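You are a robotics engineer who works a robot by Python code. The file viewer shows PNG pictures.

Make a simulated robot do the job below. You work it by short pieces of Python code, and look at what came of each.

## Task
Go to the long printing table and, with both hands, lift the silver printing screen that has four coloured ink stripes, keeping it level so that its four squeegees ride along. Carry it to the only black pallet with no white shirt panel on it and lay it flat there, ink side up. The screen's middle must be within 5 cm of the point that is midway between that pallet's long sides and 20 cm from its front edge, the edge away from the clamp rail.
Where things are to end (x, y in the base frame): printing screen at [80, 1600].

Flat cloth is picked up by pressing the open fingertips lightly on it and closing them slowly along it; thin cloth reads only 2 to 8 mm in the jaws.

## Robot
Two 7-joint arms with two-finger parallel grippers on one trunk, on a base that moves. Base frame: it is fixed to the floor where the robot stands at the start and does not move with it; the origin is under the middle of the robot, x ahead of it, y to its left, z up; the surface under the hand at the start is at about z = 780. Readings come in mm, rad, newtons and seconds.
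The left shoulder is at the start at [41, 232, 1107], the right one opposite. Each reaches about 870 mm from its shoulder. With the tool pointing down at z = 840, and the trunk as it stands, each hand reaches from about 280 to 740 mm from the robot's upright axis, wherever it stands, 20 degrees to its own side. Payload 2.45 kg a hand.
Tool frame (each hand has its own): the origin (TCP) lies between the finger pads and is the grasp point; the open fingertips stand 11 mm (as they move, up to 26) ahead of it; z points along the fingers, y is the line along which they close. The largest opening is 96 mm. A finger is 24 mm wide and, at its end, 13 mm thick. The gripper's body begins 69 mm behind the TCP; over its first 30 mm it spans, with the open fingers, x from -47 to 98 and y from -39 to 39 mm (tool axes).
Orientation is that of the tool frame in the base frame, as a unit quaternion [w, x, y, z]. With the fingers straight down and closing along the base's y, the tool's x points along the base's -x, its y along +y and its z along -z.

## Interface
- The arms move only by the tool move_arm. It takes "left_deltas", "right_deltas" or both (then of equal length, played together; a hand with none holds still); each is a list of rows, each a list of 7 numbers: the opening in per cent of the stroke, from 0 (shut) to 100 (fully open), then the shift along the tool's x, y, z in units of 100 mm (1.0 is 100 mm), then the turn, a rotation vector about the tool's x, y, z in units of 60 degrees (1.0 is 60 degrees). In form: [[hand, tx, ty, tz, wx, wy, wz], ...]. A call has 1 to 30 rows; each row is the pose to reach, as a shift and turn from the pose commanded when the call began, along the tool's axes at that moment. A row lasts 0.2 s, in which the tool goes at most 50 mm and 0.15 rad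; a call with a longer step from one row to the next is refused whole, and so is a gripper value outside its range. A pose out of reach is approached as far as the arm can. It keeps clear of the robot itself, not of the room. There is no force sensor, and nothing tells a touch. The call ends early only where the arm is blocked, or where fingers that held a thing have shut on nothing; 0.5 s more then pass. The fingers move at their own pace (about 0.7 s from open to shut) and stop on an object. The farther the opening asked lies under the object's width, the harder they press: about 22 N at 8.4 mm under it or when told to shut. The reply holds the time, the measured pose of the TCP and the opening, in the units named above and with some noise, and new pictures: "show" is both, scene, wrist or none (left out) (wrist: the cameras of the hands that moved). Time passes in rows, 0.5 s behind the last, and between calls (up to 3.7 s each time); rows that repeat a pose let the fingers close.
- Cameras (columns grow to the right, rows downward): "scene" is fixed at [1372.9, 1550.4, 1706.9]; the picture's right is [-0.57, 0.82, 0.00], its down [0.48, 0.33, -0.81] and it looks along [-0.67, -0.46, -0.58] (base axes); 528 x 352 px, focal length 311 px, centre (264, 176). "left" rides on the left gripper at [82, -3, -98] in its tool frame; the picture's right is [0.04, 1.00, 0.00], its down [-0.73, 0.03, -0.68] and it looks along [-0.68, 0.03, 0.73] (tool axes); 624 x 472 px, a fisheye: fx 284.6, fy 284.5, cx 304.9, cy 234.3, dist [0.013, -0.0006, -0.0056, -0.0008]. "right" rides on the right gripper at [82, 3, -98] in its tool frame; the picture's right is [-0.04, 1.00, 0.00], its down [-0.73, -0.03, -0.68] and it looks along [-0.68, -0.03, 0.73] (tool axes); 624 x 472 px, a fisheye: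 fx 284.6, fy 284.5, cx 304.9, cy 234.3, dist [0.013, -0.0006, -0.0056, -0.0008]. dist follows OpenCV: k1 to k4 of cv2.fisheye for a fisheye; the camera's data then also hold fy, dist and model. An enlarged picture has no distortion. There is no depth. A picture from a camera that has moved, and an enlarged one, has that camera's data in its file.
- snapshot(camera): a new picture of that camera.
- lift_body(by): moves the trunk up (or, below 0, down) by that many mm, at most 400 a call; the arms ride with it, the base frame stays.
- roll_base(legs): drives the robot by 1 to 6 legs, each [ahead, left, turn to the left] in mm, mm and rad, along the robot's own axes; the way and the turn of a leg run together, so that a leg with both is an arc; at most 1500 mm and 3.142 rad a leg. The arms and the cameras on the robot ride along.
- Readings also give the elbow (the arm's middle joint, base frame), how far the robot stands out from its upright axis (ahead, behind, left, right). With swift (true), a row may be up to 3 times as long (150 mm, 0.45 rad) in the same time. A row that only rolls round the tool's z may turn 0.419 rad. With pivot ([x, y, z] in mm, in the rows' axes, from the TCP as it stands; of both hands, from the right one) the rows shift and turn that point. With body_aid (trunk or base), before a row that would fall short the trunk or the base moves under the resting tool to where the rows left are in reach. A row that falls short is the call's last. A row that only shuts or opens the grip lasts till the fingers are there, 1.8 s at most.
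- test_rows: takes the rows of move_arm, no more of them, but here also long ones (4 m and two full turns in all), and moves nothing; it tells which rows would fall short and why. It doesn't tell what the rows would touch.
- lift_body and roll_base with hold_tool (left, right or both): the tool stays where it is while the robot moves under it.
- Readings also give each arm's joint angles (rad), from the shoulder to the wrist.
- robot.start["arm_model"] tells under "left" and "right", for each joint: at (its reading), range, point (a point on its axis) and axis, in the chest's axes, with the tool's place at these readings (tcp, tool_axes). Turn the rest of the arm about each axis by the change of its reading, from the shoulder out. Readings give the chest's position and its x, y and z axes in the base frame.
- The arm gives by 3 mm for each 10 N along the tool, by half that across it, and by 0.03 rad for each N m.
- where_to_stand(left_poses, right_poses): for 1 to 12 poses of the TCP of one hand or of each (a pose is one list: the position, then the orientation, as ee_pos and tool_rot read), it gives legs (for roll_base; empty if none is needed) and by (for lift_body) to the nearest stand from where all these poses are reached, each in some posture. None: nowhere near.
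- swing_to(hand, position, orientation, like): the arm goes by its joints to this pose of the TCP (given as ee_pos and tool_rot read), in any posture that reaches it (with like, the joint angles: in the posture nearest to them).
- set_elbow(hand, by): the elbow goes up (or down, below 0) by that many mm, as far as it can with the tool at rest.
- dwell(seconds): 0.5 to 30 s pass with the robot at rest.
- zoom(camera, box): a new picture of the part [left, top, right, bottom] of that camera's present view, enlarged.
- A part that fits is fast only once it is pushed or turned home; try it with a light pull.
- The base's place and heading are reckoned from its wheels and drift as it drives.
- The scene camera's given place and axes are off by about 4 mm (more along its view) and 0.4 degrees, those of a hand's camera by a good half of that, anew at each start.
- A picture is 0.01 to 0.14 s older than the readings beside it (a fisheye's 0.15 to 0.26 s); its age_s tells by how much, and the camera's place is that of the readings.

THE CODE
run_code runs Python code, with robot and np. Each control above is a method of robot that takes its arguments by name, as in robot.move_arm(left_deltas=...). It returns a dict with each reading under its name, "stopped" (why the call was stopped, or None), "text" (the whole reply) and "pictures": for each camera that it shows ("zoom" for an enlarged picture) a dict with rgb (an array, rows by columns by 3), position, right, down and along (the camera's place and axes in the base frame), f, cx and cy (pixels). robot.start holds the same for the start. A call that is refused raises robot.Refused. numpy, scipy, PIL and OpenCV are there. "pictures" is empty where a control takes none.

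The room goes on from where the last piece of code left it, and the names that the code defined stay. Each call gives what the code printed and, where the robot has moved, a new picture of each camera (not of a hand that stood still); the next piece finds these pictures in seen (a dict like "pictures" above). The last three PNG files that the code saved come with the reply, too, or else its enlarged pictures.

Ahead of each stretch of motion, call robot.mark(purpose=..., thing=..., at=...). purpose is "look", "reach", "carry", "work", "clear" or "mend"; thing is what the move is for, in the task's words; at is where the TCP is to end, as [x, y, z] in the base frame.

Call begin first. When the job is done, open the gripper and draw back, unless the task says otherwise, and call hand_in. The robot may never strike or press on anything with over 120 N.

Request:
begin()

```text
The code runs in /workdir/runs/start0.
t: 0.0
left_ee_pos: [413.7, 254.2, 997.9]
left_tool_rot: [-0.001, -0.001, 1.0, -0.001]
left_finger_gap: 95.8
left_joint angles: [1.477, 0.972, -1.012, 2.098, 1.677, -1.967, 1.117]
left_elbow: [254.3, 499.4, 1082.1]
right_ee_pos: [475.7, -111.1, 954.0]
right_tool_rot: [0.0, 0.0, 1.0, -0.001]
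right_finger_gap: 96.0
right_joint angles: [1.419, 0.518, -1.079, 1.836, -1.702, 1.976, -1.906]
right_elbow: [345.3, -381.9, 1042.5]
trunk travel left (down, up): [-275.0, 291.0]
robot x, y, heading: [1.1, 0.4, 0.003]
stands out: [523.0, 276.0, 580.0, 452.0]
chest position: [26.5, 0.8, 1106.8]
chest axes: [[0.9947, -0.0001, -0.1026], [0.0, 1.0, -0.001], [0.1026, 0.001, 0.9947]]
at 0 s; pictures: scene, right, left
```

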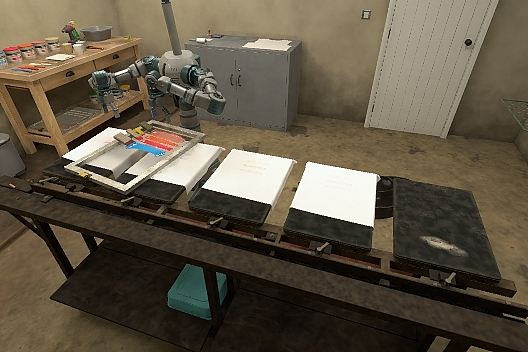

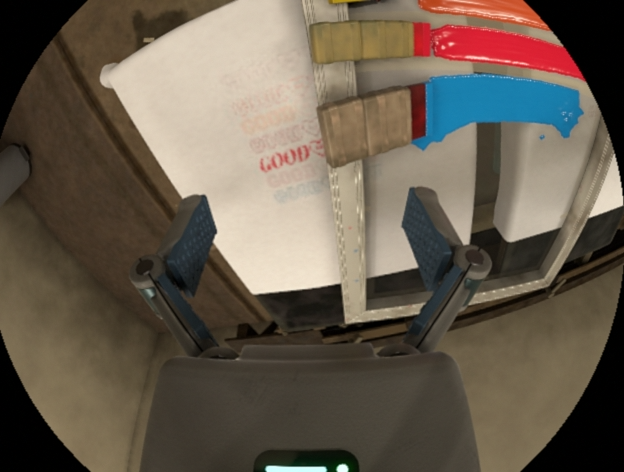

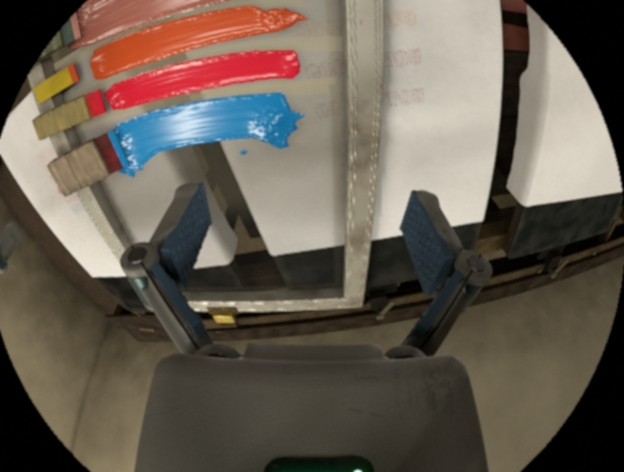

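```python
print(robot.start.keys())
print(robot.start['arm_model'])
for k,v in robot.start['pictures'].items():
    print(k,{a:(b if a!='rgb' else b.shape) for a,b in v.items()})
from PIL import Image
z1=robot.zoom(camera='scene',box=[50,100,230,220])
z2=robot.zoom(camera='scene',box=[348,160,528,310])
for i,z in enumerate([z1,z2]):
    p=z['pictures']['zoom']; print({a:(b if a!='rgb' else b.shape) for a,b in p.items()})
```

```text
dict_keys(['stopped', 'text', 't', 'left_ee_pos', 'left_tool_rot', 'left_finger_gap', 'left_joint angles', 'left_elbow', 'right_ee_pos', 'right_tool_rot', 'right_finger_gap', 'right_joint angles', 'right_elbow', 'trunk travel left (down, up)', 'robot x, y, heading', 'stands out', 'chest position', 'chest axes', 'pictures', 'arm_model'])
{'left': {'at': [1.4769, 0.97267, -1.01229, 2.09771, 1.67796, -1.96751, 1.11631], 'range': [[-1.15192, 2.96706], [-0.40143, 2.56563], [-2.56563, 2.56563], [0.03491, 2.51327], [-2.86234, 2.86234], [-2.00713, 2.00713], [-3.00197, 3.00197]], 'point': [[15.0, 160.3, 1.0], [15.0, 231.3, 1.1], [72.7, 316.4, -4.0], [230.1, 500.4, -1.7], [293.0, 430.8, 47.3], [371.0, 252.2, 139.2], [376.8, 252.3, 84.5]], 'axis': [[0.0001, -1.0, -0.001], [0.0894, -0.001, 0.996], [-0.5608, -0.8265, 0.0495], [0.3603, -0.2975, -0.8841], [-0.3623, 0.8287, -0.4265], [-0.8932, -0.4395, -0.0952], [-0.1057, -0.0007, 0.9944]], 'slides': [False, False, False, False, False, False, False], 'tcp': [392.9, 252.4, -66.3], 'tool_axes': [[-0.9944, -0.0006, -0.1057], [-0.0007, 1.0, 0.0006], [0.1057, 0.0007, -0.9944]]}, 'right': {'at': [1.41825, 0.51784, -1.07792, 1.83574, -1.70152, 1.97501, -1.90538], 'range': [[-1.15192, 2.96706], [-0.40143, 2.56563], [-2.56563, 2.56563], [0.03491, 2.51327], [-2.86234, 2.86234], [-2.00713, 2.00713], [-3.00197, 3.00197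]], 'point': [[15.0, -162.5, 0.7], [15.0, -233.5, 0.7], [103.5, -284.5, -12.6], [325.2, -380.1, -31.2], [380.6, -300.5, 11.2], [436.3, -113.5, 102.6], [442.2, -113.5, 47.9]], 'axis': [[0.0001, -1.0, -0.001], [-0.1476, 0.001, -0.9891], [0.8594, -0.4948, -0.1287], [-0.1016, -0.4121, 0.9054], [0.2585, 0.868, 0.4241], [-0.9392, 0.3285, -0.0999], [0.1061, 0.001, -0.9943]], 'slides': [False, False, False, False, False, False, False], 'tcp': [458.2, -113.3, -102.9], 'tool_axes': [[-0.9944, 0.0001, -0.1061], [0.0, 1.0, 0.001], [0.1061, 0.001, -0.9943]]}}
scene {'position': array([1372.9, 1550.4, 1706.9]), 'right': array([-0.5664,  0.8241,  0.    ]), 'down': array([ 0.4777,  0.3283, -0.8149]), 'along': array([-0.6716, -0.4615, -0.5797]), 'f': 310.7, 'cx': 264.0, 'cy': 176.0, 'age_s': 0.022, 'rgb': (352, 528, 3)}
right {'position': array([ 393.4, -107.8, 1051.7]), 'right': array([ 0.0415,  0.9991, -0.0015]), 'down': array([ 0.7342, -0.0295,  0.6784]), 'along': array([ 0.6777, -0.0293, -0.7347]), 'f': 284.6, 'cx': 304.9, 'cy': 234.3, 'fy': 284.5, 'dist': array([ 0.013 , -0.0006, -0.0056, -0.0008]), 'model': 'fisheye', 'age_s': 0.174, 'rgb': (472, 624, 3)}
left {'position': array([ 331.2,  249.4, 1095.7]), 'right': array([-4.050e-02,  9.992e-01,  3.000e-04]), 'down': array([0.7351, 0.0295, 0.6775]), 'along': array([ 0.6768,  0.0277, -0.7356]), 'f': 284.6, 'cx': 304.9, 'cy': 234.3, 'fy': 284.5, 'dist': array([ 0.013 , -0.0006, -0.0056, -0.0008]), 'model': 'fisheye', 'age_s': 0.177, 'rgb': (472, 624, 3)}
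{'position': array([1372.9, 1550.4, 1706.9]), 'right': array([-0.5664,  0.8241,  0.    ]), 'down': array([ 0.4777,  0.3283, -0.8149]), 'along': array([-0.6716, -0.4615, -0.5797]), 'f': 911.5, 'cx': 627.7, 'cy': 222.9, 'age_s': 0.022, 'rgb': (352, 528, 3)}
{'position': array([1372.9, 1550.4, 1706.9]), 'right': array([-0.5664,  0.8241,  0.    ]), 'down': array([ 0.4777,  0.3283, -0.8149]), 'along': array([-0.6716, -0.4615, -0.5797]), 'f': 729.2, 'cx': -91.5, 'cy': 37.5, 'age_s': 0.022, 'rgb': (352, 528, 3)}
at 0 s; pictures: 002_zoom.png, 003_zoom.png
```

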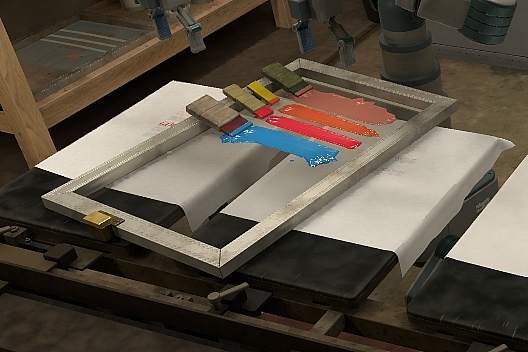

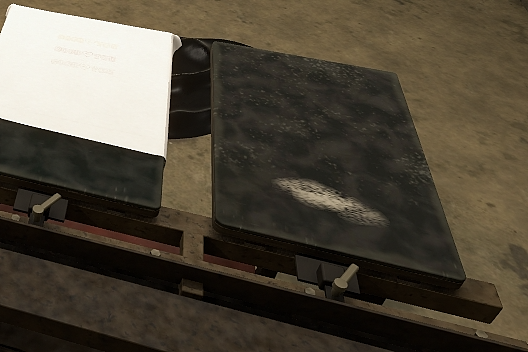

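```python
import cv2
from scipy.spatial.transform import Rotation as R
np.set_printoptions(precision=1,suppress=True)
def ray(p,u,v):
    if p.get('model')=='fisheye':
        K=np.array([[p['f'],0,p['cx']],[0,p['fy'],p['cy']],[0,0,1.]])
        x,y=cv2.fisheye.undistortPoints(np.array([[[u,v]]],float),K,np.array(p['dist'],float))[0,0]
    else:
        x=(u-p['cx'])/p['f'];y=(v-p['cy'])/p['f']
    d=x*np.array(p['right'])+y*np.array(p['down'])+np.array(p['along'])
    return np.array(p['position']),d/np.linalg.norm(d)
def bp(p,u,v,z):
    o,d=ray(p,u,v);return o+d*(z-o[2])/d[2]
def proj(p,P):
    P=np.atleast_2d(np.array(P,float))-np.array(p['position'])
    c=np.stack([P@p['right'],P@p['down'],P@p['along']],1)
    if p.get('model')=='fisheye':
        r=np.hypot(c[:,0],c[:,1]);th=np.arctan2(r,c[:,2]);k=p['dist']
        td=th*(1+k[0]*th**2+k[1]*th**4+k[2]*th**6+k[3]*th**8)
        s=td/np.maximum(r,1e-9)
        return np.stack([p['cx']+p['f']*c[:,0]*s,p['cy']+p['fy']*c[:,1]*s],1)
    return np.stack([p['cx']+p['f']*c[:,0]/c[:,2],p['cy']+p['f']*c[:,1]/c[:,2]],1)
def tri(*obs):
    A=np.zeros((3,3));b=np.zeros(3);rs=[]
    for p,u,v in obs:
        o,d=ray(p,u,v);M=np.eye(3)-np.outer(d,d);A+=M;b+=M@o;rs.append((o,M))
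    X=np.linalg.solve(A,b)
    return X,[float(np.linalg.norm(M@(X-o))) for o,M in rs]
def ortho(p,x0,x1,y0,y1,z,s=1.0):
    # up = +x, left = +y
    xs=np.arange(x1,x0,-s);ys=np.arange(y1,y0,-s)
    X,Y=np.meshgrid(xs,ys,indexing='ij')
    uv=proj(p,np.stack([X.ravel(),Y.ravel(),np.full(X.size,z)],1)).reshape(*X.shape,2).astype(np.float32)
    im=cv2.remap(p['rgb'],uv[...,0],uv[...,1],cv2.INTER_CUBIC)
    im=np.ascontiguousarray(im)
    for x in range(int(np.ceil(x0/100))*100,int(x1)+1,100):
        r=int((x1-x)/s);cv2.line(im,(0,r),(12,r),(0,255,0),1);cv2.putText(im,str(x),(14,r+4),0,0.4,(0,255,0),1)
        for y in range(int(np.ceil(y0/100))*100,int(y1)+1,100):
            c=int((y1-y)/s);cv2.circle(im,(c,r),1,(0,255,0),-1)
    for y in range(int(np.ceil(y0/100))*100,int(y1)+1,100):
        c=int((y1-y)/s);cv2.putText(im,str(y),(c-12,12),0,0.4,(0,255,0),1)
    return im
S0=robot.start['pictures']
Image.fromarray(ortho(S0['scene'],-600,1200,-700,2100,780,2.2)).save('o1.png')
Image.fromarray(ortho(S0['left'],200,1100,-400,600,800,1)).save('o2.png')
Image.fromarray(ortho(S0['right'],200,1100,-400,600,800,1)).save('o3.png')
```

```text
at 0 s; pictures: o1.png, o2.png, o3.png
```

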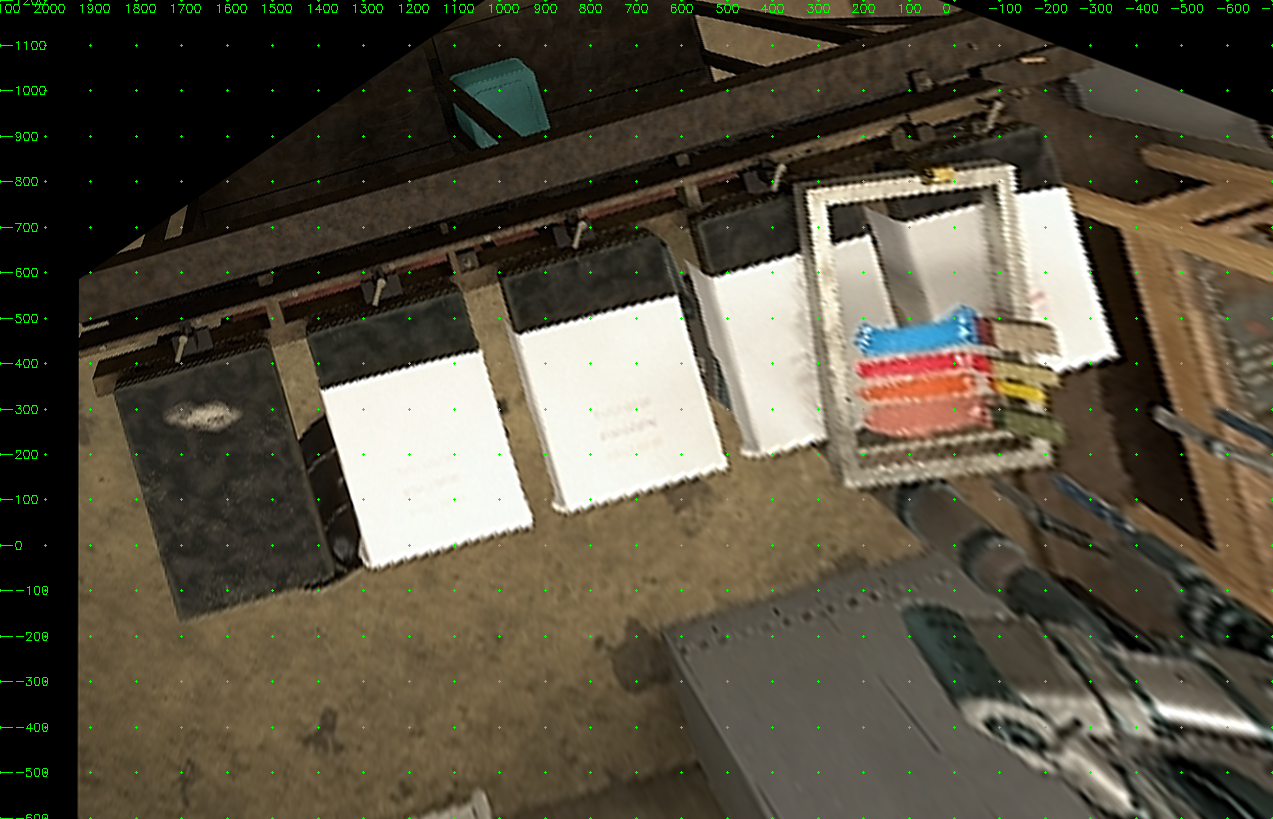

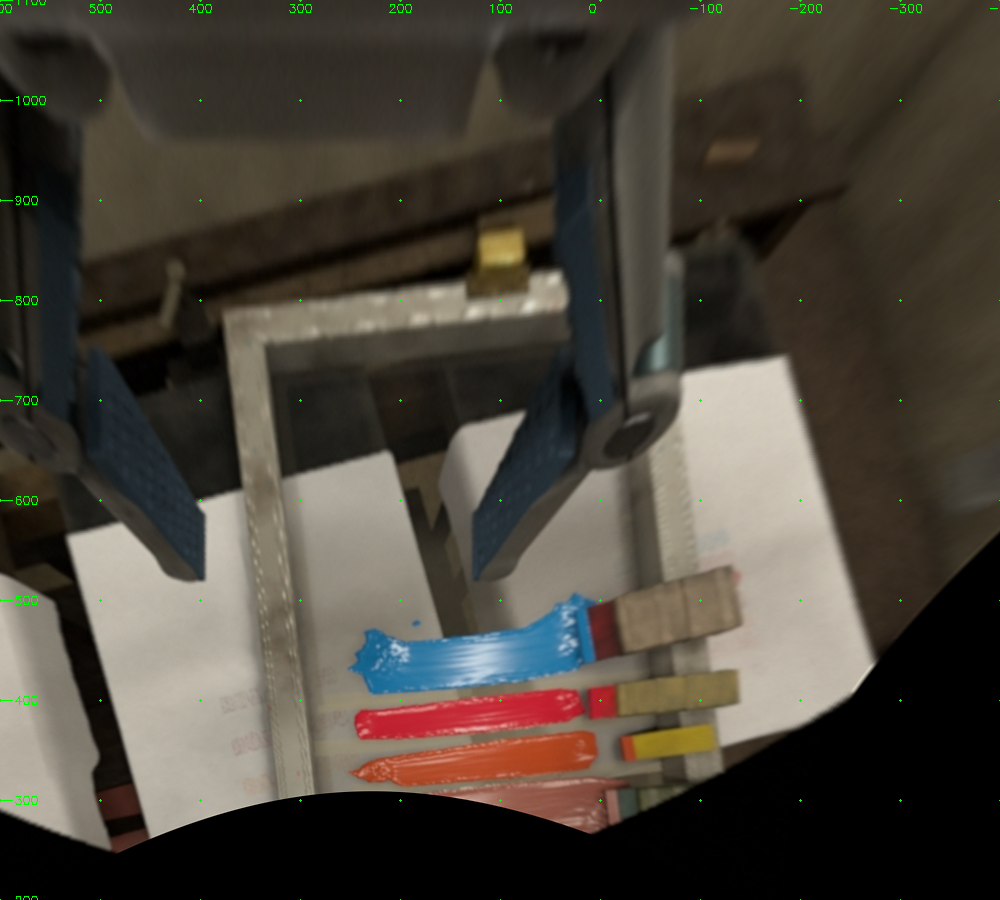

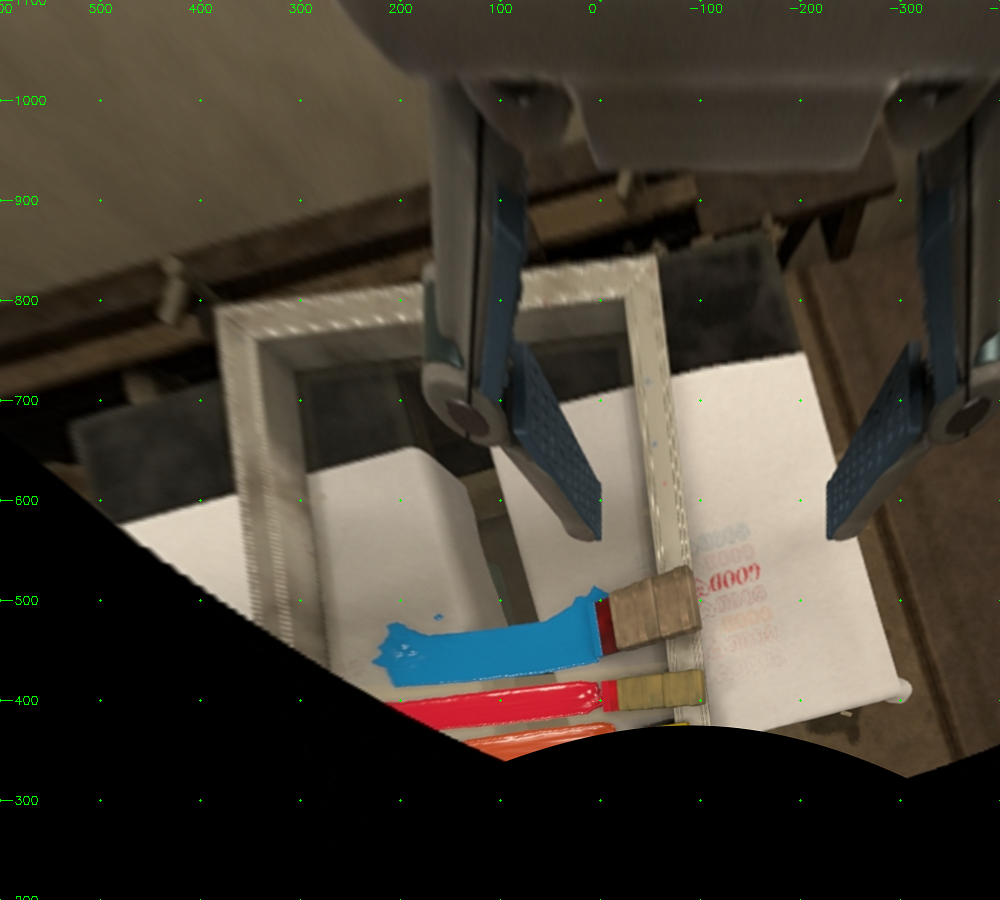

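```python
def Z(cam,box):
    return robot.zoom(camera=cam,box=box)['pictures']['zoom']
def sv(p,name,k=2):
    im=Image.fromarray(p['rgb']);im=im.resize((im.width*k,im.height*k),Image.BICUBIC);im.save(name)
za=Z('scene',[56,146,144,205]); zb=Z('scene',[126,108,214,167]); zc=Z('scene',[96,112,184,171])
sv(za,'a.png');sv(zb,'b.png');sv(zc,'c.png')
print(za['rgb'].shape)
```

```text
(352, 528, 3)
at 0 s; pictures: a.png, b.png, c.png
```

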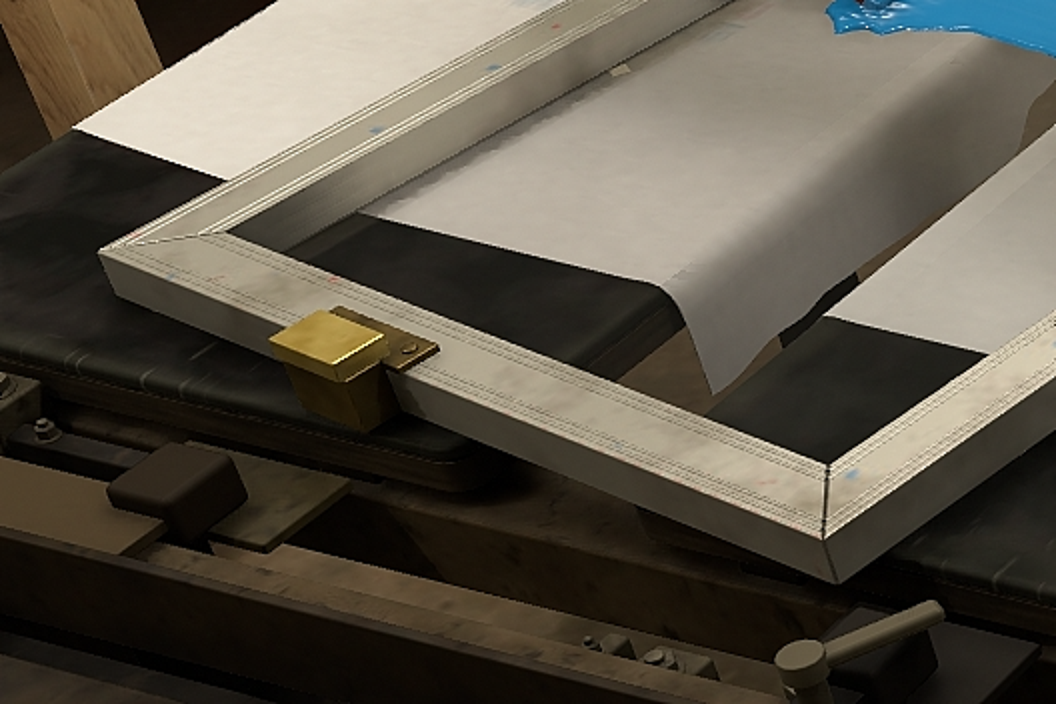

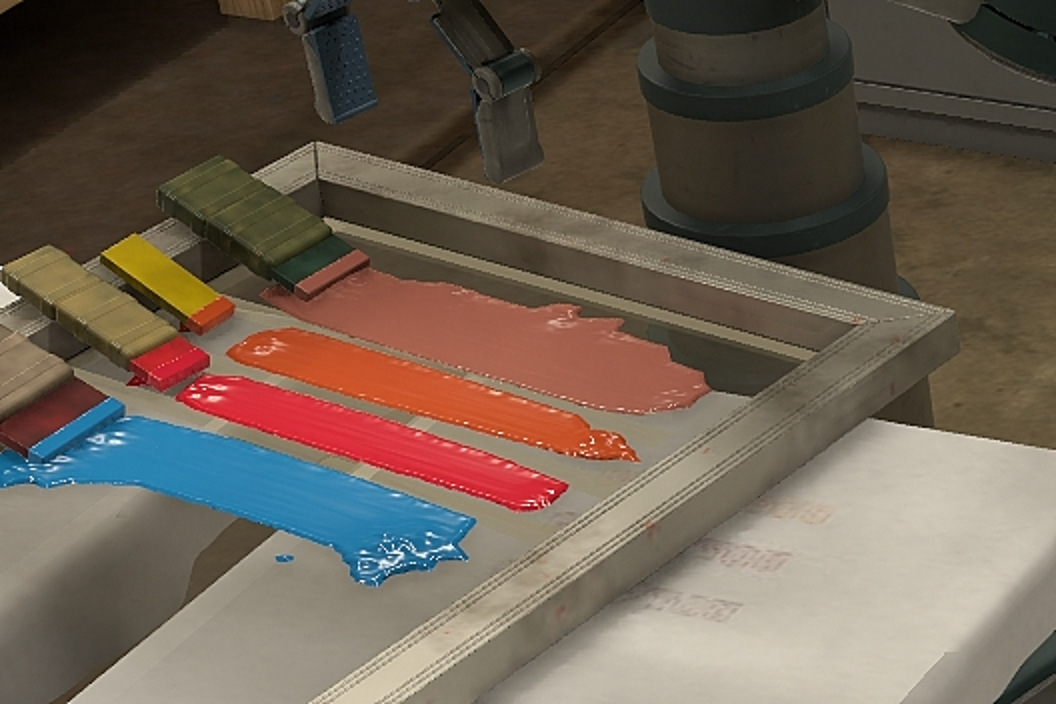

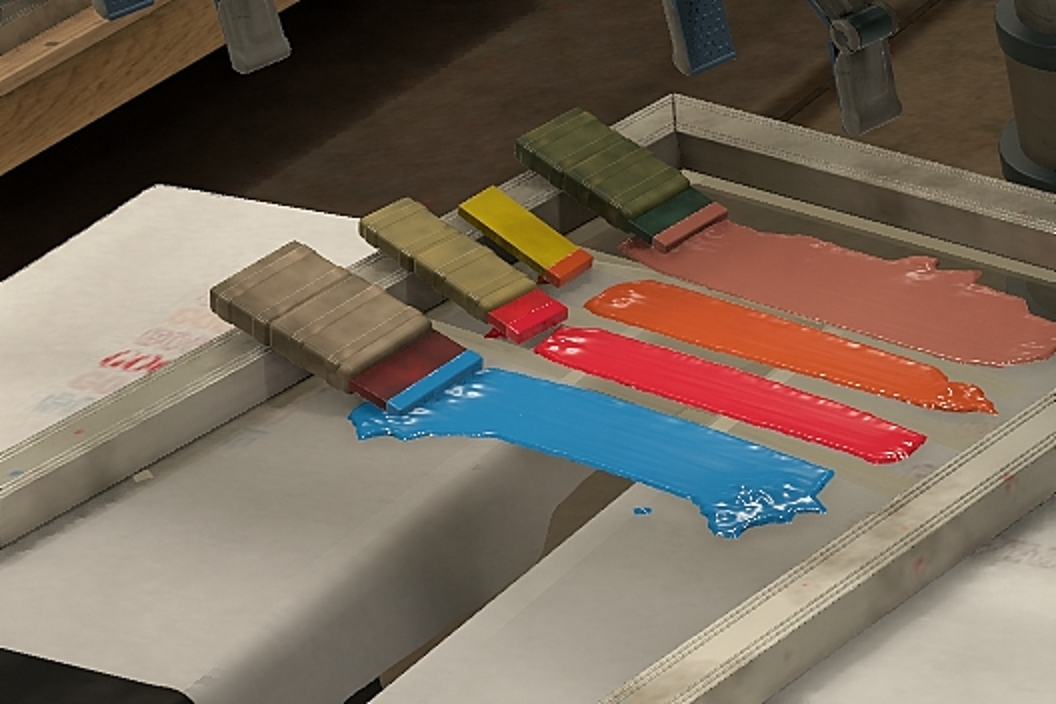

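```python
zl=Z('left',[290,240,410,330]); zr=Z('right',[300,250,420,340]); zr2=Z('right',[270,90,450,226])
sv(zl,'a.png');sv(zr,'b.png');sv(zr2,'c.png')
print(zl['rgb'].shape,{k:v for k,v in zl.items() if k!='rgb'})
```

```text
(624, 624, 3) {'position': array([ 331.2,  249.4, 1095.7]), 'right': array([-0.,  1.,  0.]), 'down': array([0.7, 0. , 0.7]), 'along': array([ 0.7,  0. , -0.7]), 'f': 1366.6, 'cx': 74.3, 'cy': 48.0, 'age_s': 0.177}
at 0 s; pictures: a.png, b.png, c.png
```

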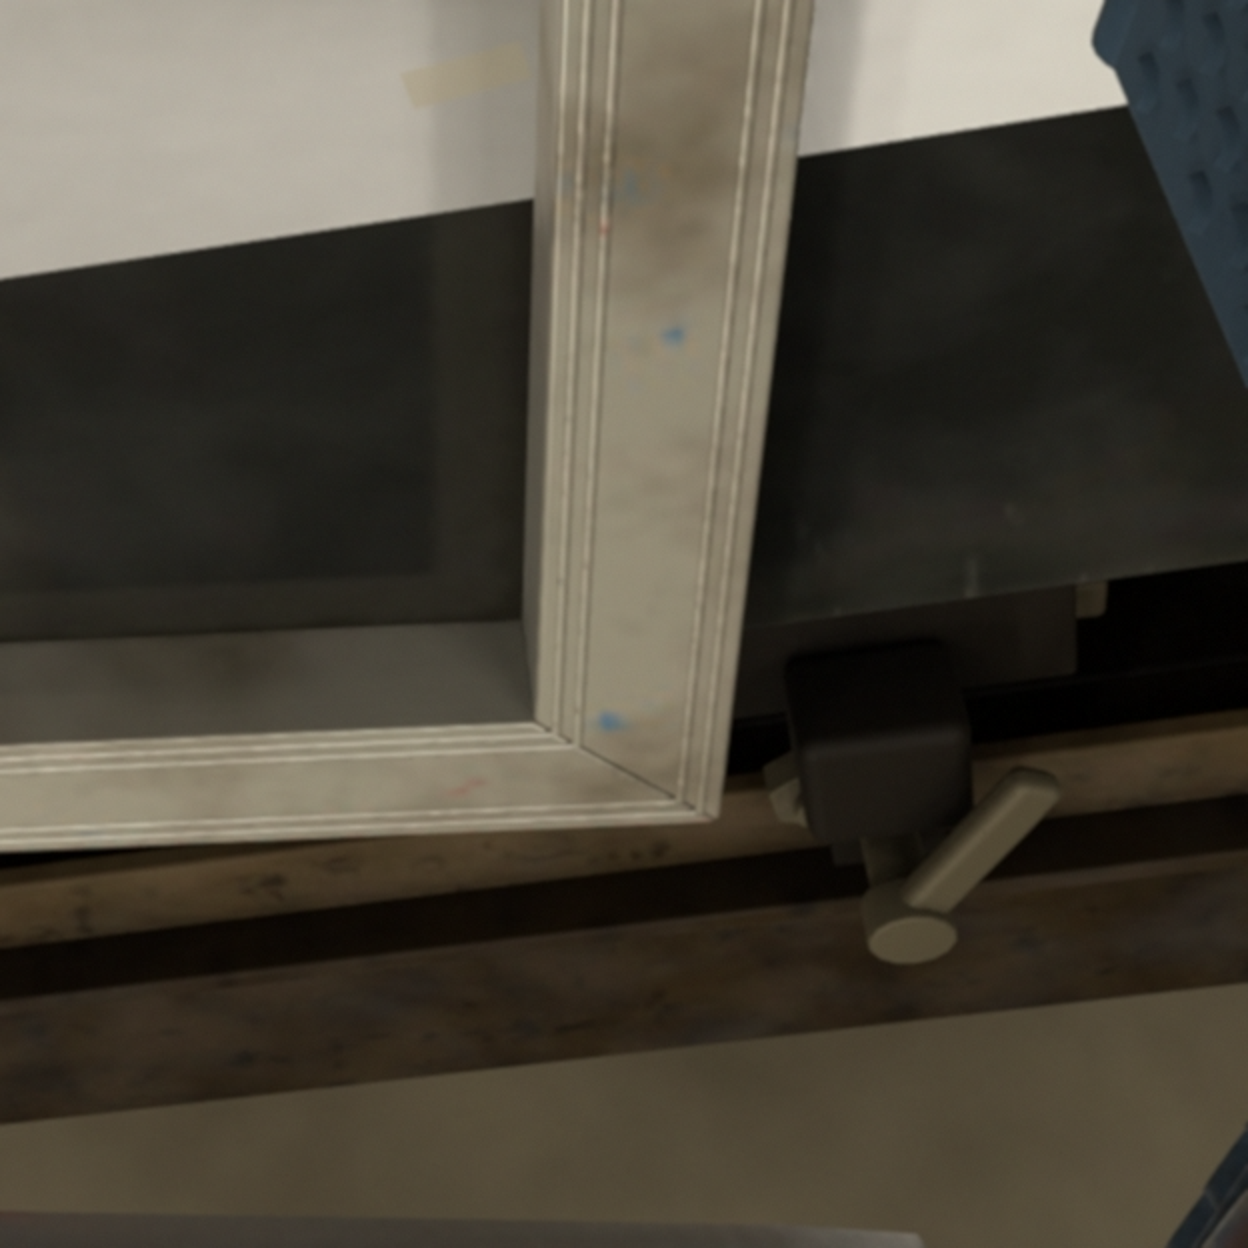

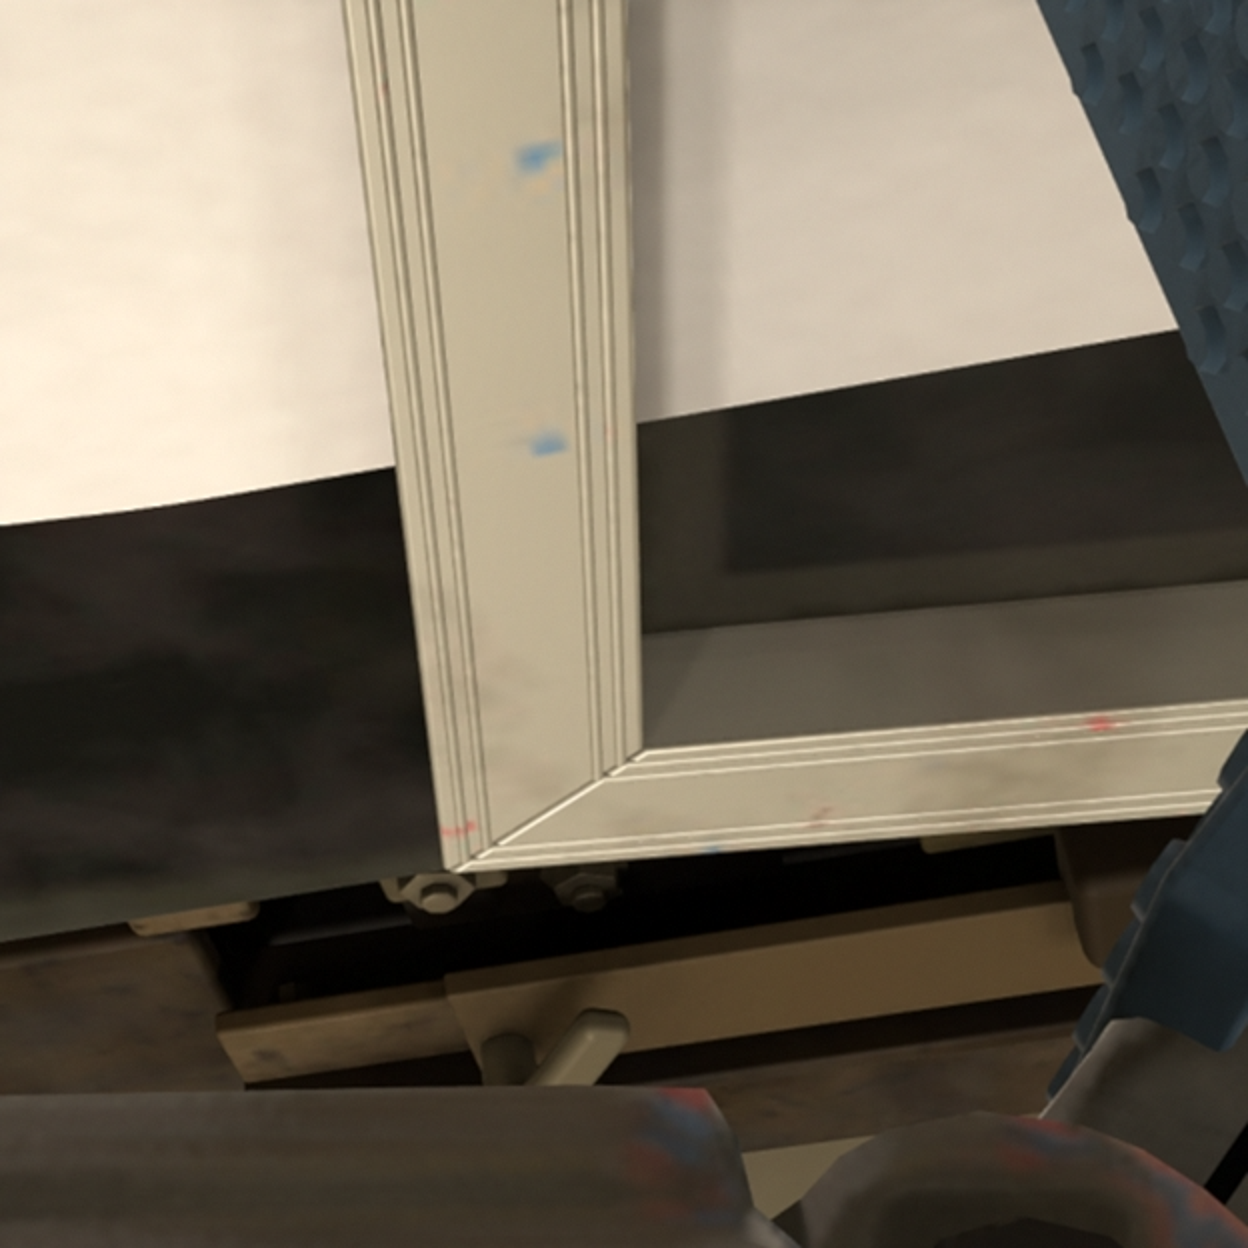

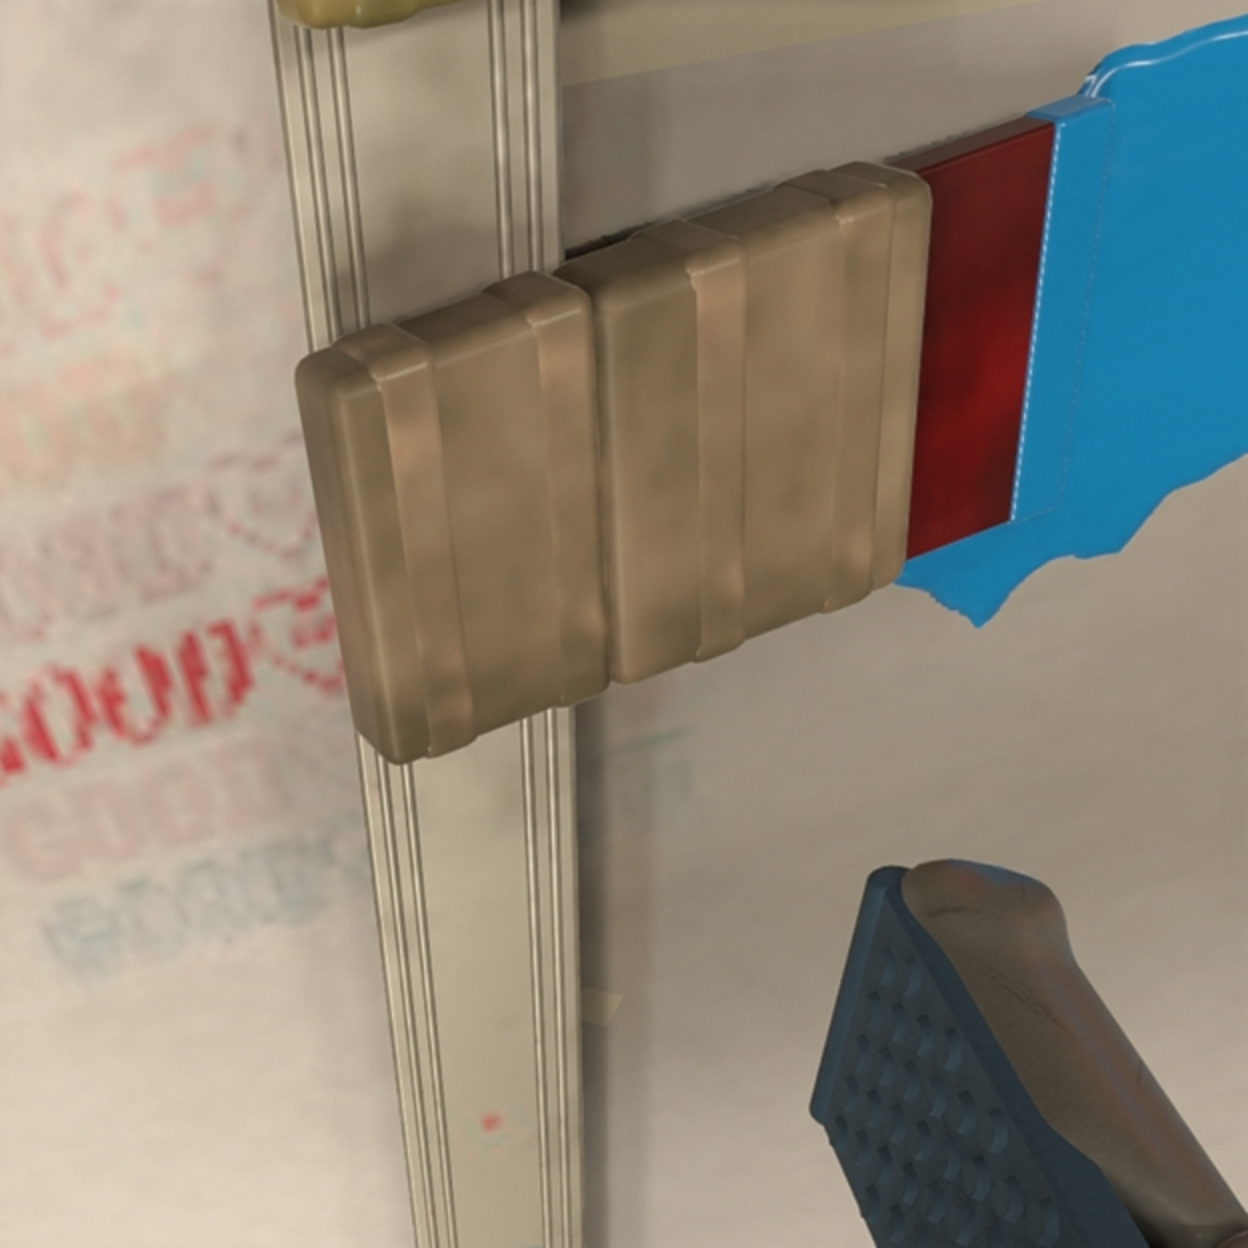

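```python
def H(p,u,v,k=2): return (p,u/k,v/k)
print('FL outer',tri(H(za,824,539),H(zl,719,819)))
print('FL inner',tri(H(za,829,463),H(zl,535,720)))
print('FL blue',tri(H(za,852,474),H(zl,610,721)))
print('FR outer',tri(H(za,99,251),H(zr,446,873)))
print('FR inner',tri(H(za,228,232),H(zr,643,749)))
print('blue1',tri(H(za,376,130),H(zr,547,444)))
print('blue2',tri(H(za,493,67),H(zr,537,156)))
print('red',tri(H(za,556,26),H(zr2,490,1123)))
print('red far',tri(H(za,333,281),H(zr,1100,722)))
print('tape',tri(H(za,620,70),H(zr2,602,1008)))
for z in (805,810,815):
    print(z,'NL',bp(*H(zb,956,311),z),'NLi',bp(*H(zb,858,323),z),'NR',bp(*H(zb,315,142),z),'NRi',bp(*H(zb,318,180),z),'FL',bp(*H(za,824,539),z),'FR',bp(*H(za,99,251),z))
# bar height
for top,bot,p in [((824,539),(838,584),za),((99,251),(116,294),za),((956,311),(959,350),zb)]:
    P=bp(*H(p,*top),812);o,d=ray(*H(p,*bot));t=((P-o)[:2]@d[:2])/(d[:2]@d[:2]);print(P,o+t*d)
print('sq far corner top',tri(H(zc,212,285),H(zr2,400,755)),'sq near',tri(H(zc,296,243),H(zr2,335,385)))
print('sq blade',tri(H(zc,483,358),H(zr2,1112,101)),tri(H(zc,397,407),H(zr2,1060,508)))
```

```text
FL outer (array([795.9, 374. , 803.5]), [8.469716676690759, 8.469716676690783])
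FL inner (array([764.5, 333.5, 803.6]), [8.7211883339967, 8.721188333996787])
FL blue (array([763.7, 347.4, 803.8]), [8.646115224106682, 8.646115224106811])
FR outer (array([852. , -58.3, 804.9]), [8.265496760660756, 8.265496760660685])
FR inner (array([811.4, -27. , 805. ]), [8.467362412343585, 8.467362412343515])
blue1 (array([726.6, -51.6, 805.3]), [9.757214405176049, 9.757214405175775])
blue2 (array([663.4, -58.8, 805.7]), [10.266338430623717, 10.266338430623705])
red (array([624. , -69.7, 806. ]), [10.222563873819439, 10.22256387381956])
red far (array([805.8,  49. , 805.6]), [9.384042427381631, 9.384042427381704])
tape (array([612.3, -45.5, 785. ]), [10.500384527434843, 10.50038452743481])
805 NL [163.  283.2 805. ] NLi [201.3 250.7 805. ] NR [ 217.9 -153.8  805. ] NRi [ 248.9 -113.3  805. ] FL [798.4 364.4 805. ] FR [852.5 -73.2 805. ]
810 NL [169.7 290.2 810. ] NLi [207.8 257.9 810. ] NR [ 224.3 -144.4  810. ] NRi [ 255.1 -104.1  810. ] FL [801.6 371.  810. ] FR [855.4 -64.2 810. ]
815 NL [176.4 297.3 815. ] NLi [214.3 265.1 815. ] NR [ 230.7 -134.9  815. ] NRi [261.3 -94.9 815. ] FL [804.8 377.6 815. ] FR [858.2 -55.2 815. ]
[802.9 373.6 812. ] [803.2 373.5 789.6]
[856.5 -60.6 812. ] [857.3 -60.8 789.7]
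[172.4 293.1 812. ] [173.1 292.4 789.5]
sq far corner top (array([525.5, -93.7, 835.4]), [11.407453447587374, 11.40745344758719]) sq near (array([ 472.7, -102.9,  835.1]), [10.629691995306741, 10.629691995306858])
sq blade (array([452.8,   1.9, 796.3]), [9.53293153362439, 9.532931533624387]) (array([508.1,  11.1, 795.9]), [10.557238852050094, 10.5572388520501])
at 0 s; pictures: none, as the robot has not moved
```

```python
zr3=Z('right',[500,240,600,320]); zl2=Z('left',[30,80,170,210]); zr4=Z('right',[500,60,620,170]); zl3=Z('left',[210,40,390,180])
def side(ps,name):
    Image.fromarray(np.hstack([p['rgb'] for p in ps])).save(name)
sv(zr3,'a.png');sv(zl2,'b.png');side([zr4,zl3],'c.png')
```

```text
at 0 s; pictures: a.png, b.png, c.png
```

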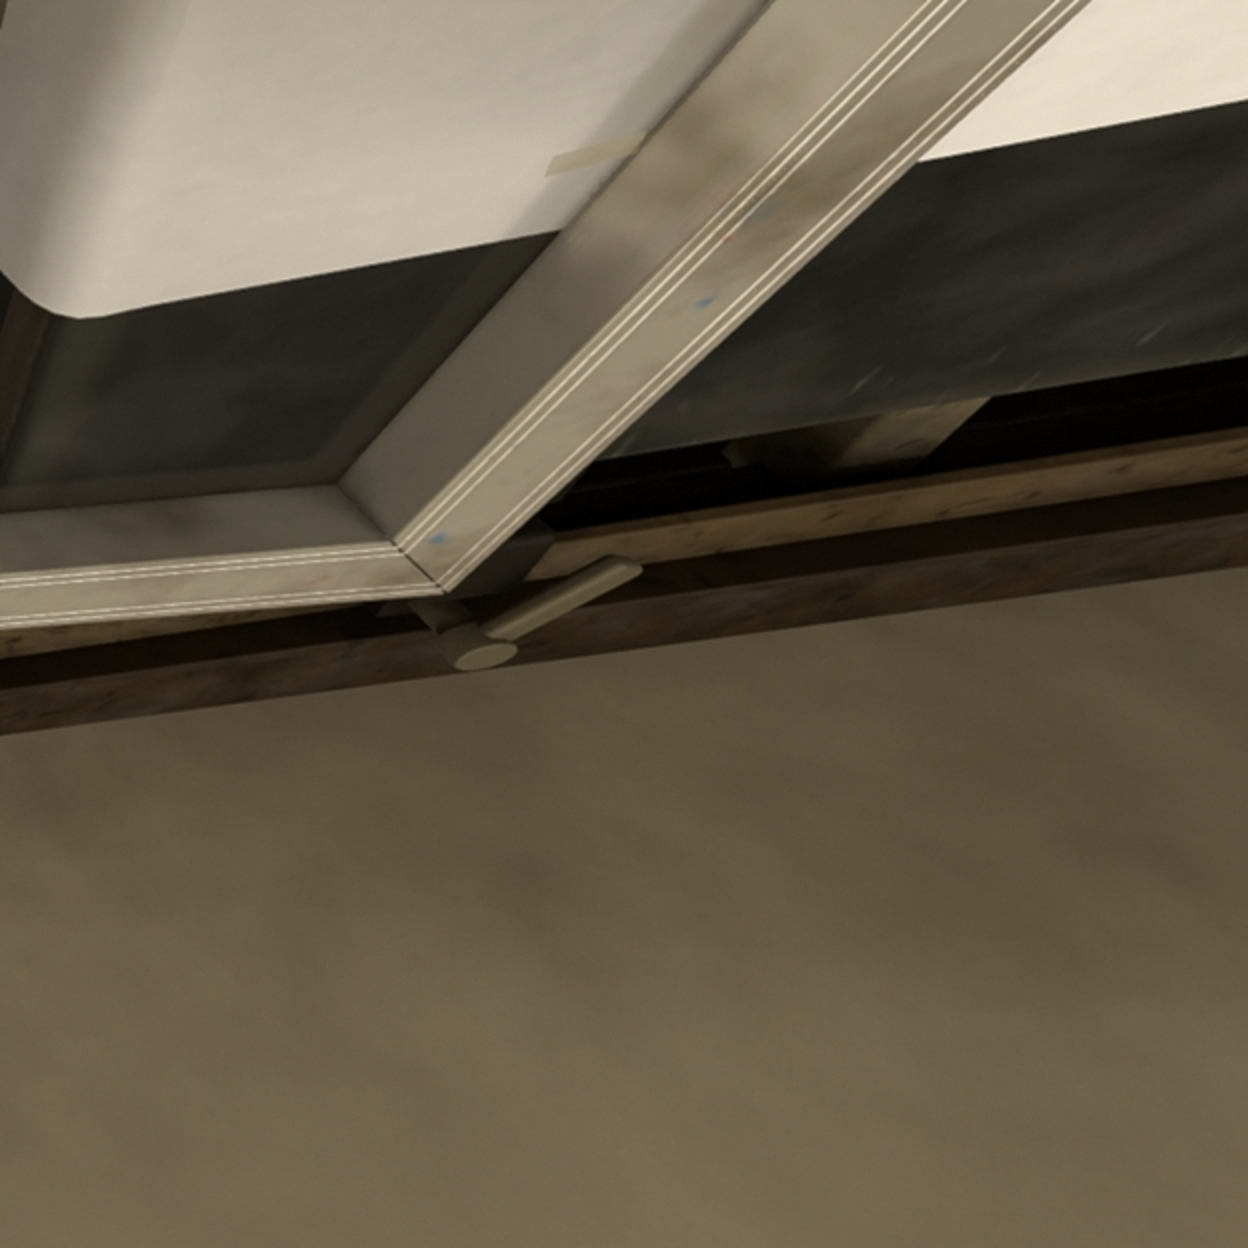

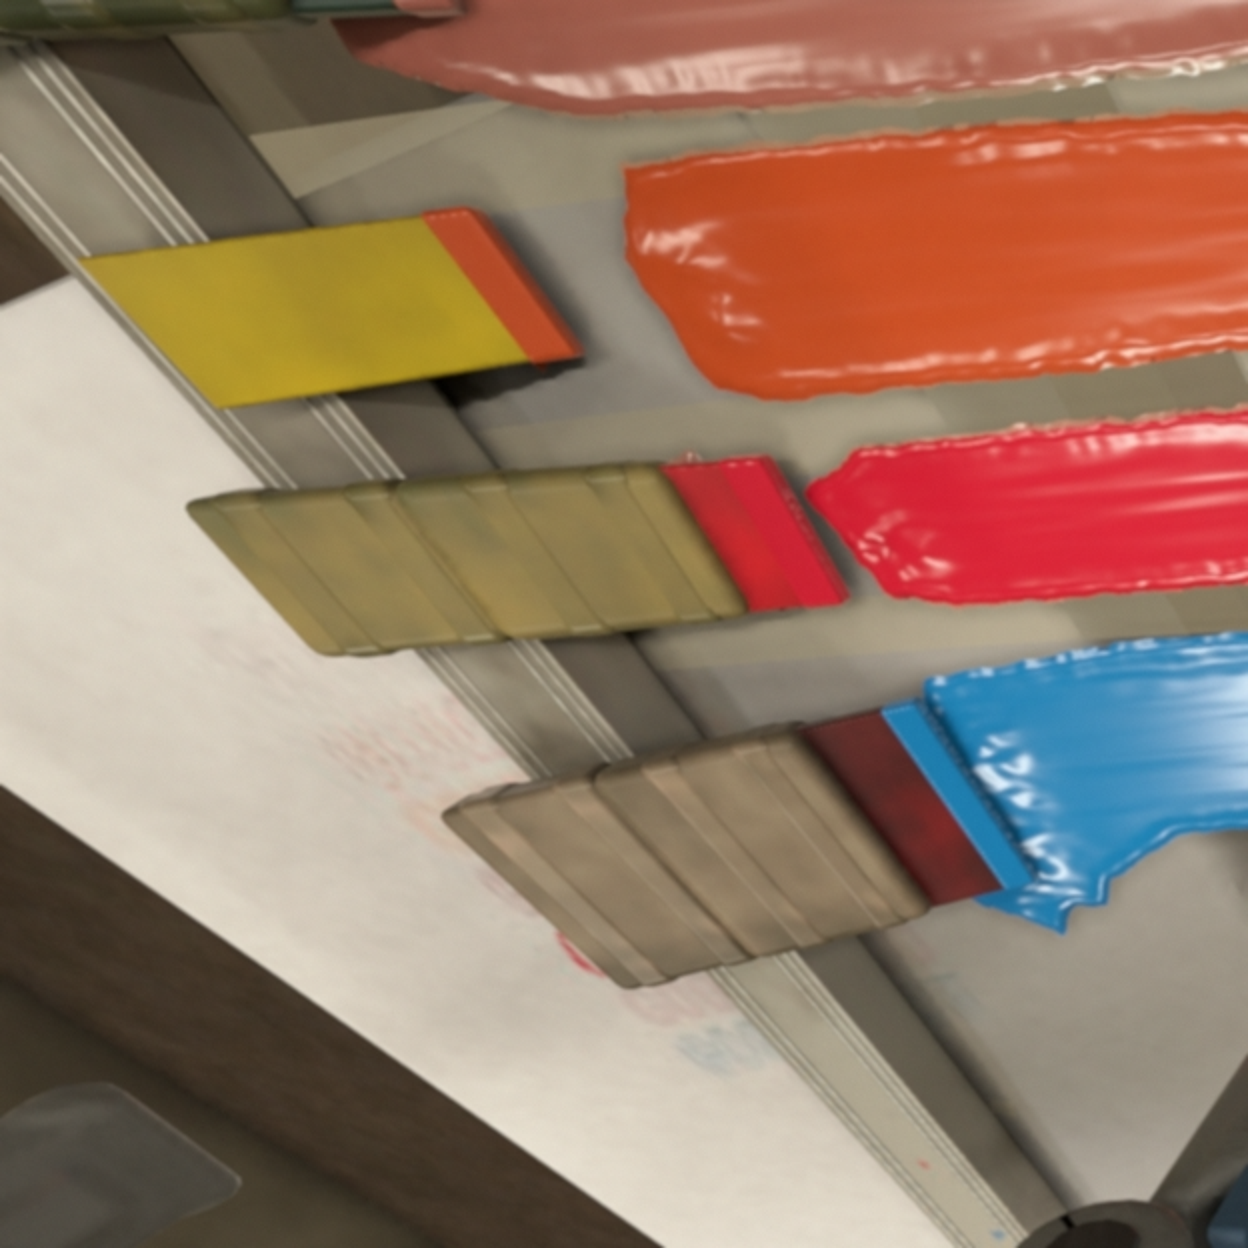

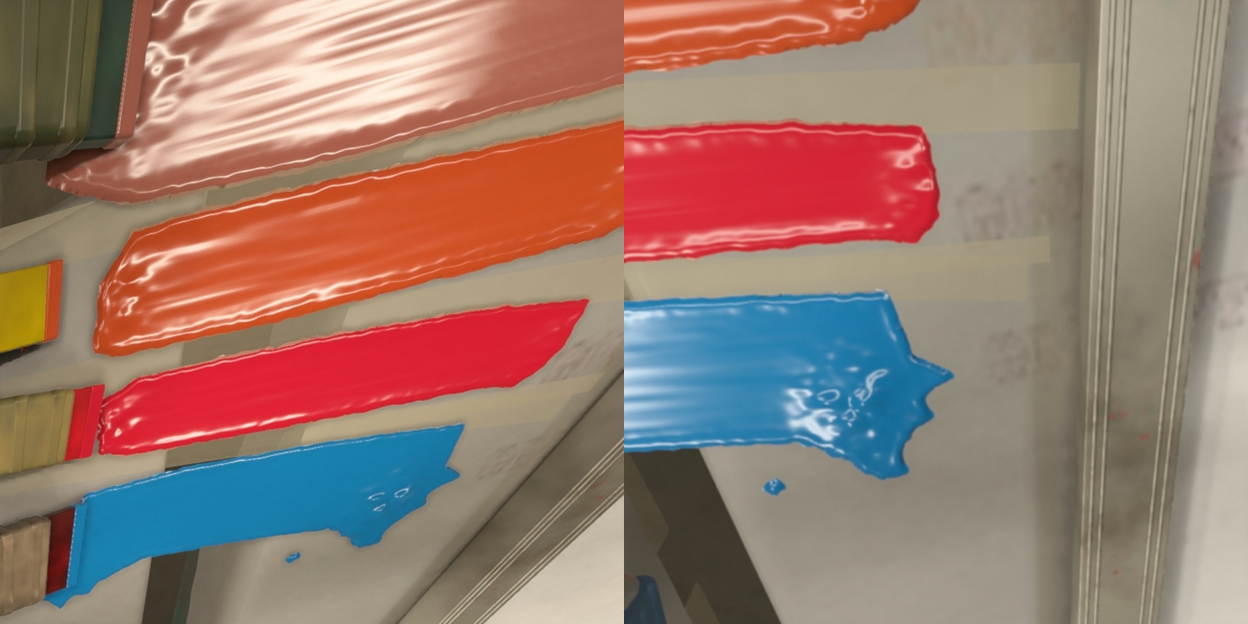

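```python
M={}
M['FLo']=tri(H(zr3,444,595),H(zl,719,819))
M['FLi']=tri(H(zr3,390,541),H(zl,535,720))
M['FLib']=tri(H(zr3,337,485),H(zl,523,620))
M['FLblue']=tri(H(zr3,438,538),H(zl,610,721))
M['FLblue2']=tri(H(zr3,705,303),H(zl,673,335))
M['tapeL']=tri(H(zr3,545,177),H(zl,414,108))
M['red']=tri(H(zr2,490,1123),H(zl2,923,1164))
M['blue2']=tri(H(zr,537,156),H(zl2,998,1235))
M['inktip']=tri(H(zr2,979,627),H(zl2,1063,934))
M['blade']=tri(H(zr2,1055,122),H(zl2,882,712))
M['drop']=tri((zr4,293,557),(zl3,774-624,487))
M['spike']=tri((zr4,460,475),(zl3,954-624,375))
M['bluecorner']=tri((zr4,465,424),(zl3,886-624,291))
for k,v in M.items(): print(k,v)
```

```text
FLo (array([787.1, 378.1, 803.4]), [1.4367839079656348, 1.436783907965812])
FLi (array([754.8, 338. , 803.8]), [1.2114456944913483, 1.211445694491305])
FLib (array([754.2, 337.9, 781.8]), [1.2525794259525336, 1.2525794259528975])
FLblue (array([753.6, 351.6, 804.3]), [0.9779648764773479, 0.9779648764773716])
FLblue2 (array([649. , 345.4, 804.2]), [1.1429502314844355, 1.142950231484493])
tapeL (array([622.1, 303. , 782.4]), [1.2329649242035992, 1.232964924203532])
red (array([609.9, -65.1, 806.8]), [1.6288139456843431, 1.6288139456841668])
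blue2 (array([648.2, -54.7, 806.9]), [1.2322957065209479, 1.232295706521043])
inktip (array([521.3,  13.8, 783.7]), [2.020737424040774, 2.020737424040655])
blade (array([445.1,   0.6, 793.7]), [2.0601686141892994, 2.060168614189395])
drop (array([487.9, 180.6, 782.4]), [1.5091166361462158, 1.5091166361463042])
spike (array([440. , 254. , 781.4]), [1.4715590420716371, 1.4715590420714997])
bluecorner (array([412.7, 228.8, 782. ]), [2.259547817990297, 2.259547817990289])
at 0 s; pictures: none, as the robot has not moved
```

```python
from scipy.optimize import least_squares
FRo=bp(*H(zr,446,873),805); FRi=bp(*H(zr,643,749),805)
print(FRo,FRi)
corr=[(M['FLo'][0],H(za,824,539)),(M['FLi'][0],H(za,829,463)),(M['FLblue'][0],H(za,852,474)),(M['red'][0],H(za,556,26)),(M['blue2'][0],H(za,493,67)),
(M['drop'][0],H(zb,284,558)),(M['spike'][0],H(zb,468,559)),(M['bluecorner'][0],H(zb,476,519)),(M['inktip'][0],H(zc,360,439)),(FRo,H(za,99,251)),(FRi,H(za,228,232))]
def fix(p,x):
    q=dict(p);Rm=R.from_rotvec(x[:3]).as_matrix()
    for k in('right','down','along'): q[k]=Rm@np.array(p[k])
    q['position']=np.array(p['position'])+x[3:6];return q
def res(x):
    r=[]
    for P,(p,u,v) in corr:
        o,d=ray(fix(p,x),u,v);r+=list(np.cross(P-o,d)/2.0)
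    return np.r_[r,x[:3]/0.007,x[3:]/4.5]
s=least_squares(res,np.zeros(6),x_scale=[.01]*3+[4]*3);XS=s.x
print(np.degrees(XS[:3]).round(3).tolist(),XS[3:],(s.fun[:-6]*2).reshape(-1,3))
def SB(p,u,v,z,k=2): return bp(fix(p,XS),u/k,v/k,z)
z=804.5
C={'NL':SB(zb,956,311,z),'NLi':SB(zb,858,323,z),'NR':SB(zb,315,142,z),'NRi':SB(zb,318,180,z),'FL':SB(za,824,539,z),'FR':SB(za,99,251,z),'FLi':SB(za,829,463,z),'FRi':SB(za,228,232,z)}
print(C)
for a,b in[('NL','FL'),('NR','FR'),('NR','NL'),('FR','FL')]:
    d=C[b]-C[a];print(a,b,np.linalg.norm(d),np.degrees(np.arctan2(d[1],d[0])))
print('centre',(C['NL']+C['NR']+C['FL']+C['FR'])/4)
zp=Z('scene',[370,168,490,248]);zp2=Z('scene',[385,220,515,307]);zp3=Z('scene',[150,100,420,280])
sv(zp,'a.png');sv(zp2,'b.png');sv(zp3,'c.png')
```

```text
[837.7 -55.1 805. ] [797.9 -24.2 805. ]
[0.063, -0.072, -0.648] [-1.5  1.7 -2.1] [[-0.6  0.4 -0.1]
 [-0.6  0.1  0.3]
 [-0.1 -0.5  0.7]
 [ 0.9 -1.3  1.5]
 [ 0.7 -1.6  2.2]
 [ 0.1  0.4 -0.7]
 [-0.8  0.9 -0.5]
 [-0.3  0.6 -0.6]
 [ 0.8  0.1 -1. ]
 [-0.6  0.5 -0.6]
 [-0.   0.4 -0.7]]
{'NL': array([154.6, 305.9, 804.5]), 'NLi': array([192.3, 273.2, 804.5]), 'NR': array([ 204.8, -128.7,  804.5]), 'NRi': array([235.9, -88.9, 804.5]), 'FL': array([787.1, 378.4, 804.5]), 'FR': array([836.3, -57.3, 804.5]), 'FLi': array([755.1, 337.8, 804.5]), 'FRi': array([796.7, -25.1, 804.5])}
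NL FL 636.6740765421625 6.538842369186138
NR FR 635.4934959761521 6.45824574445344
NR NL 437.57124110791597 96.58992428929439
FR FL 438.46571431461456 96.43546745362073
centre [495.7 124.6 804.5]
at 0 s; pictures: a.png, b.png, c.png
```

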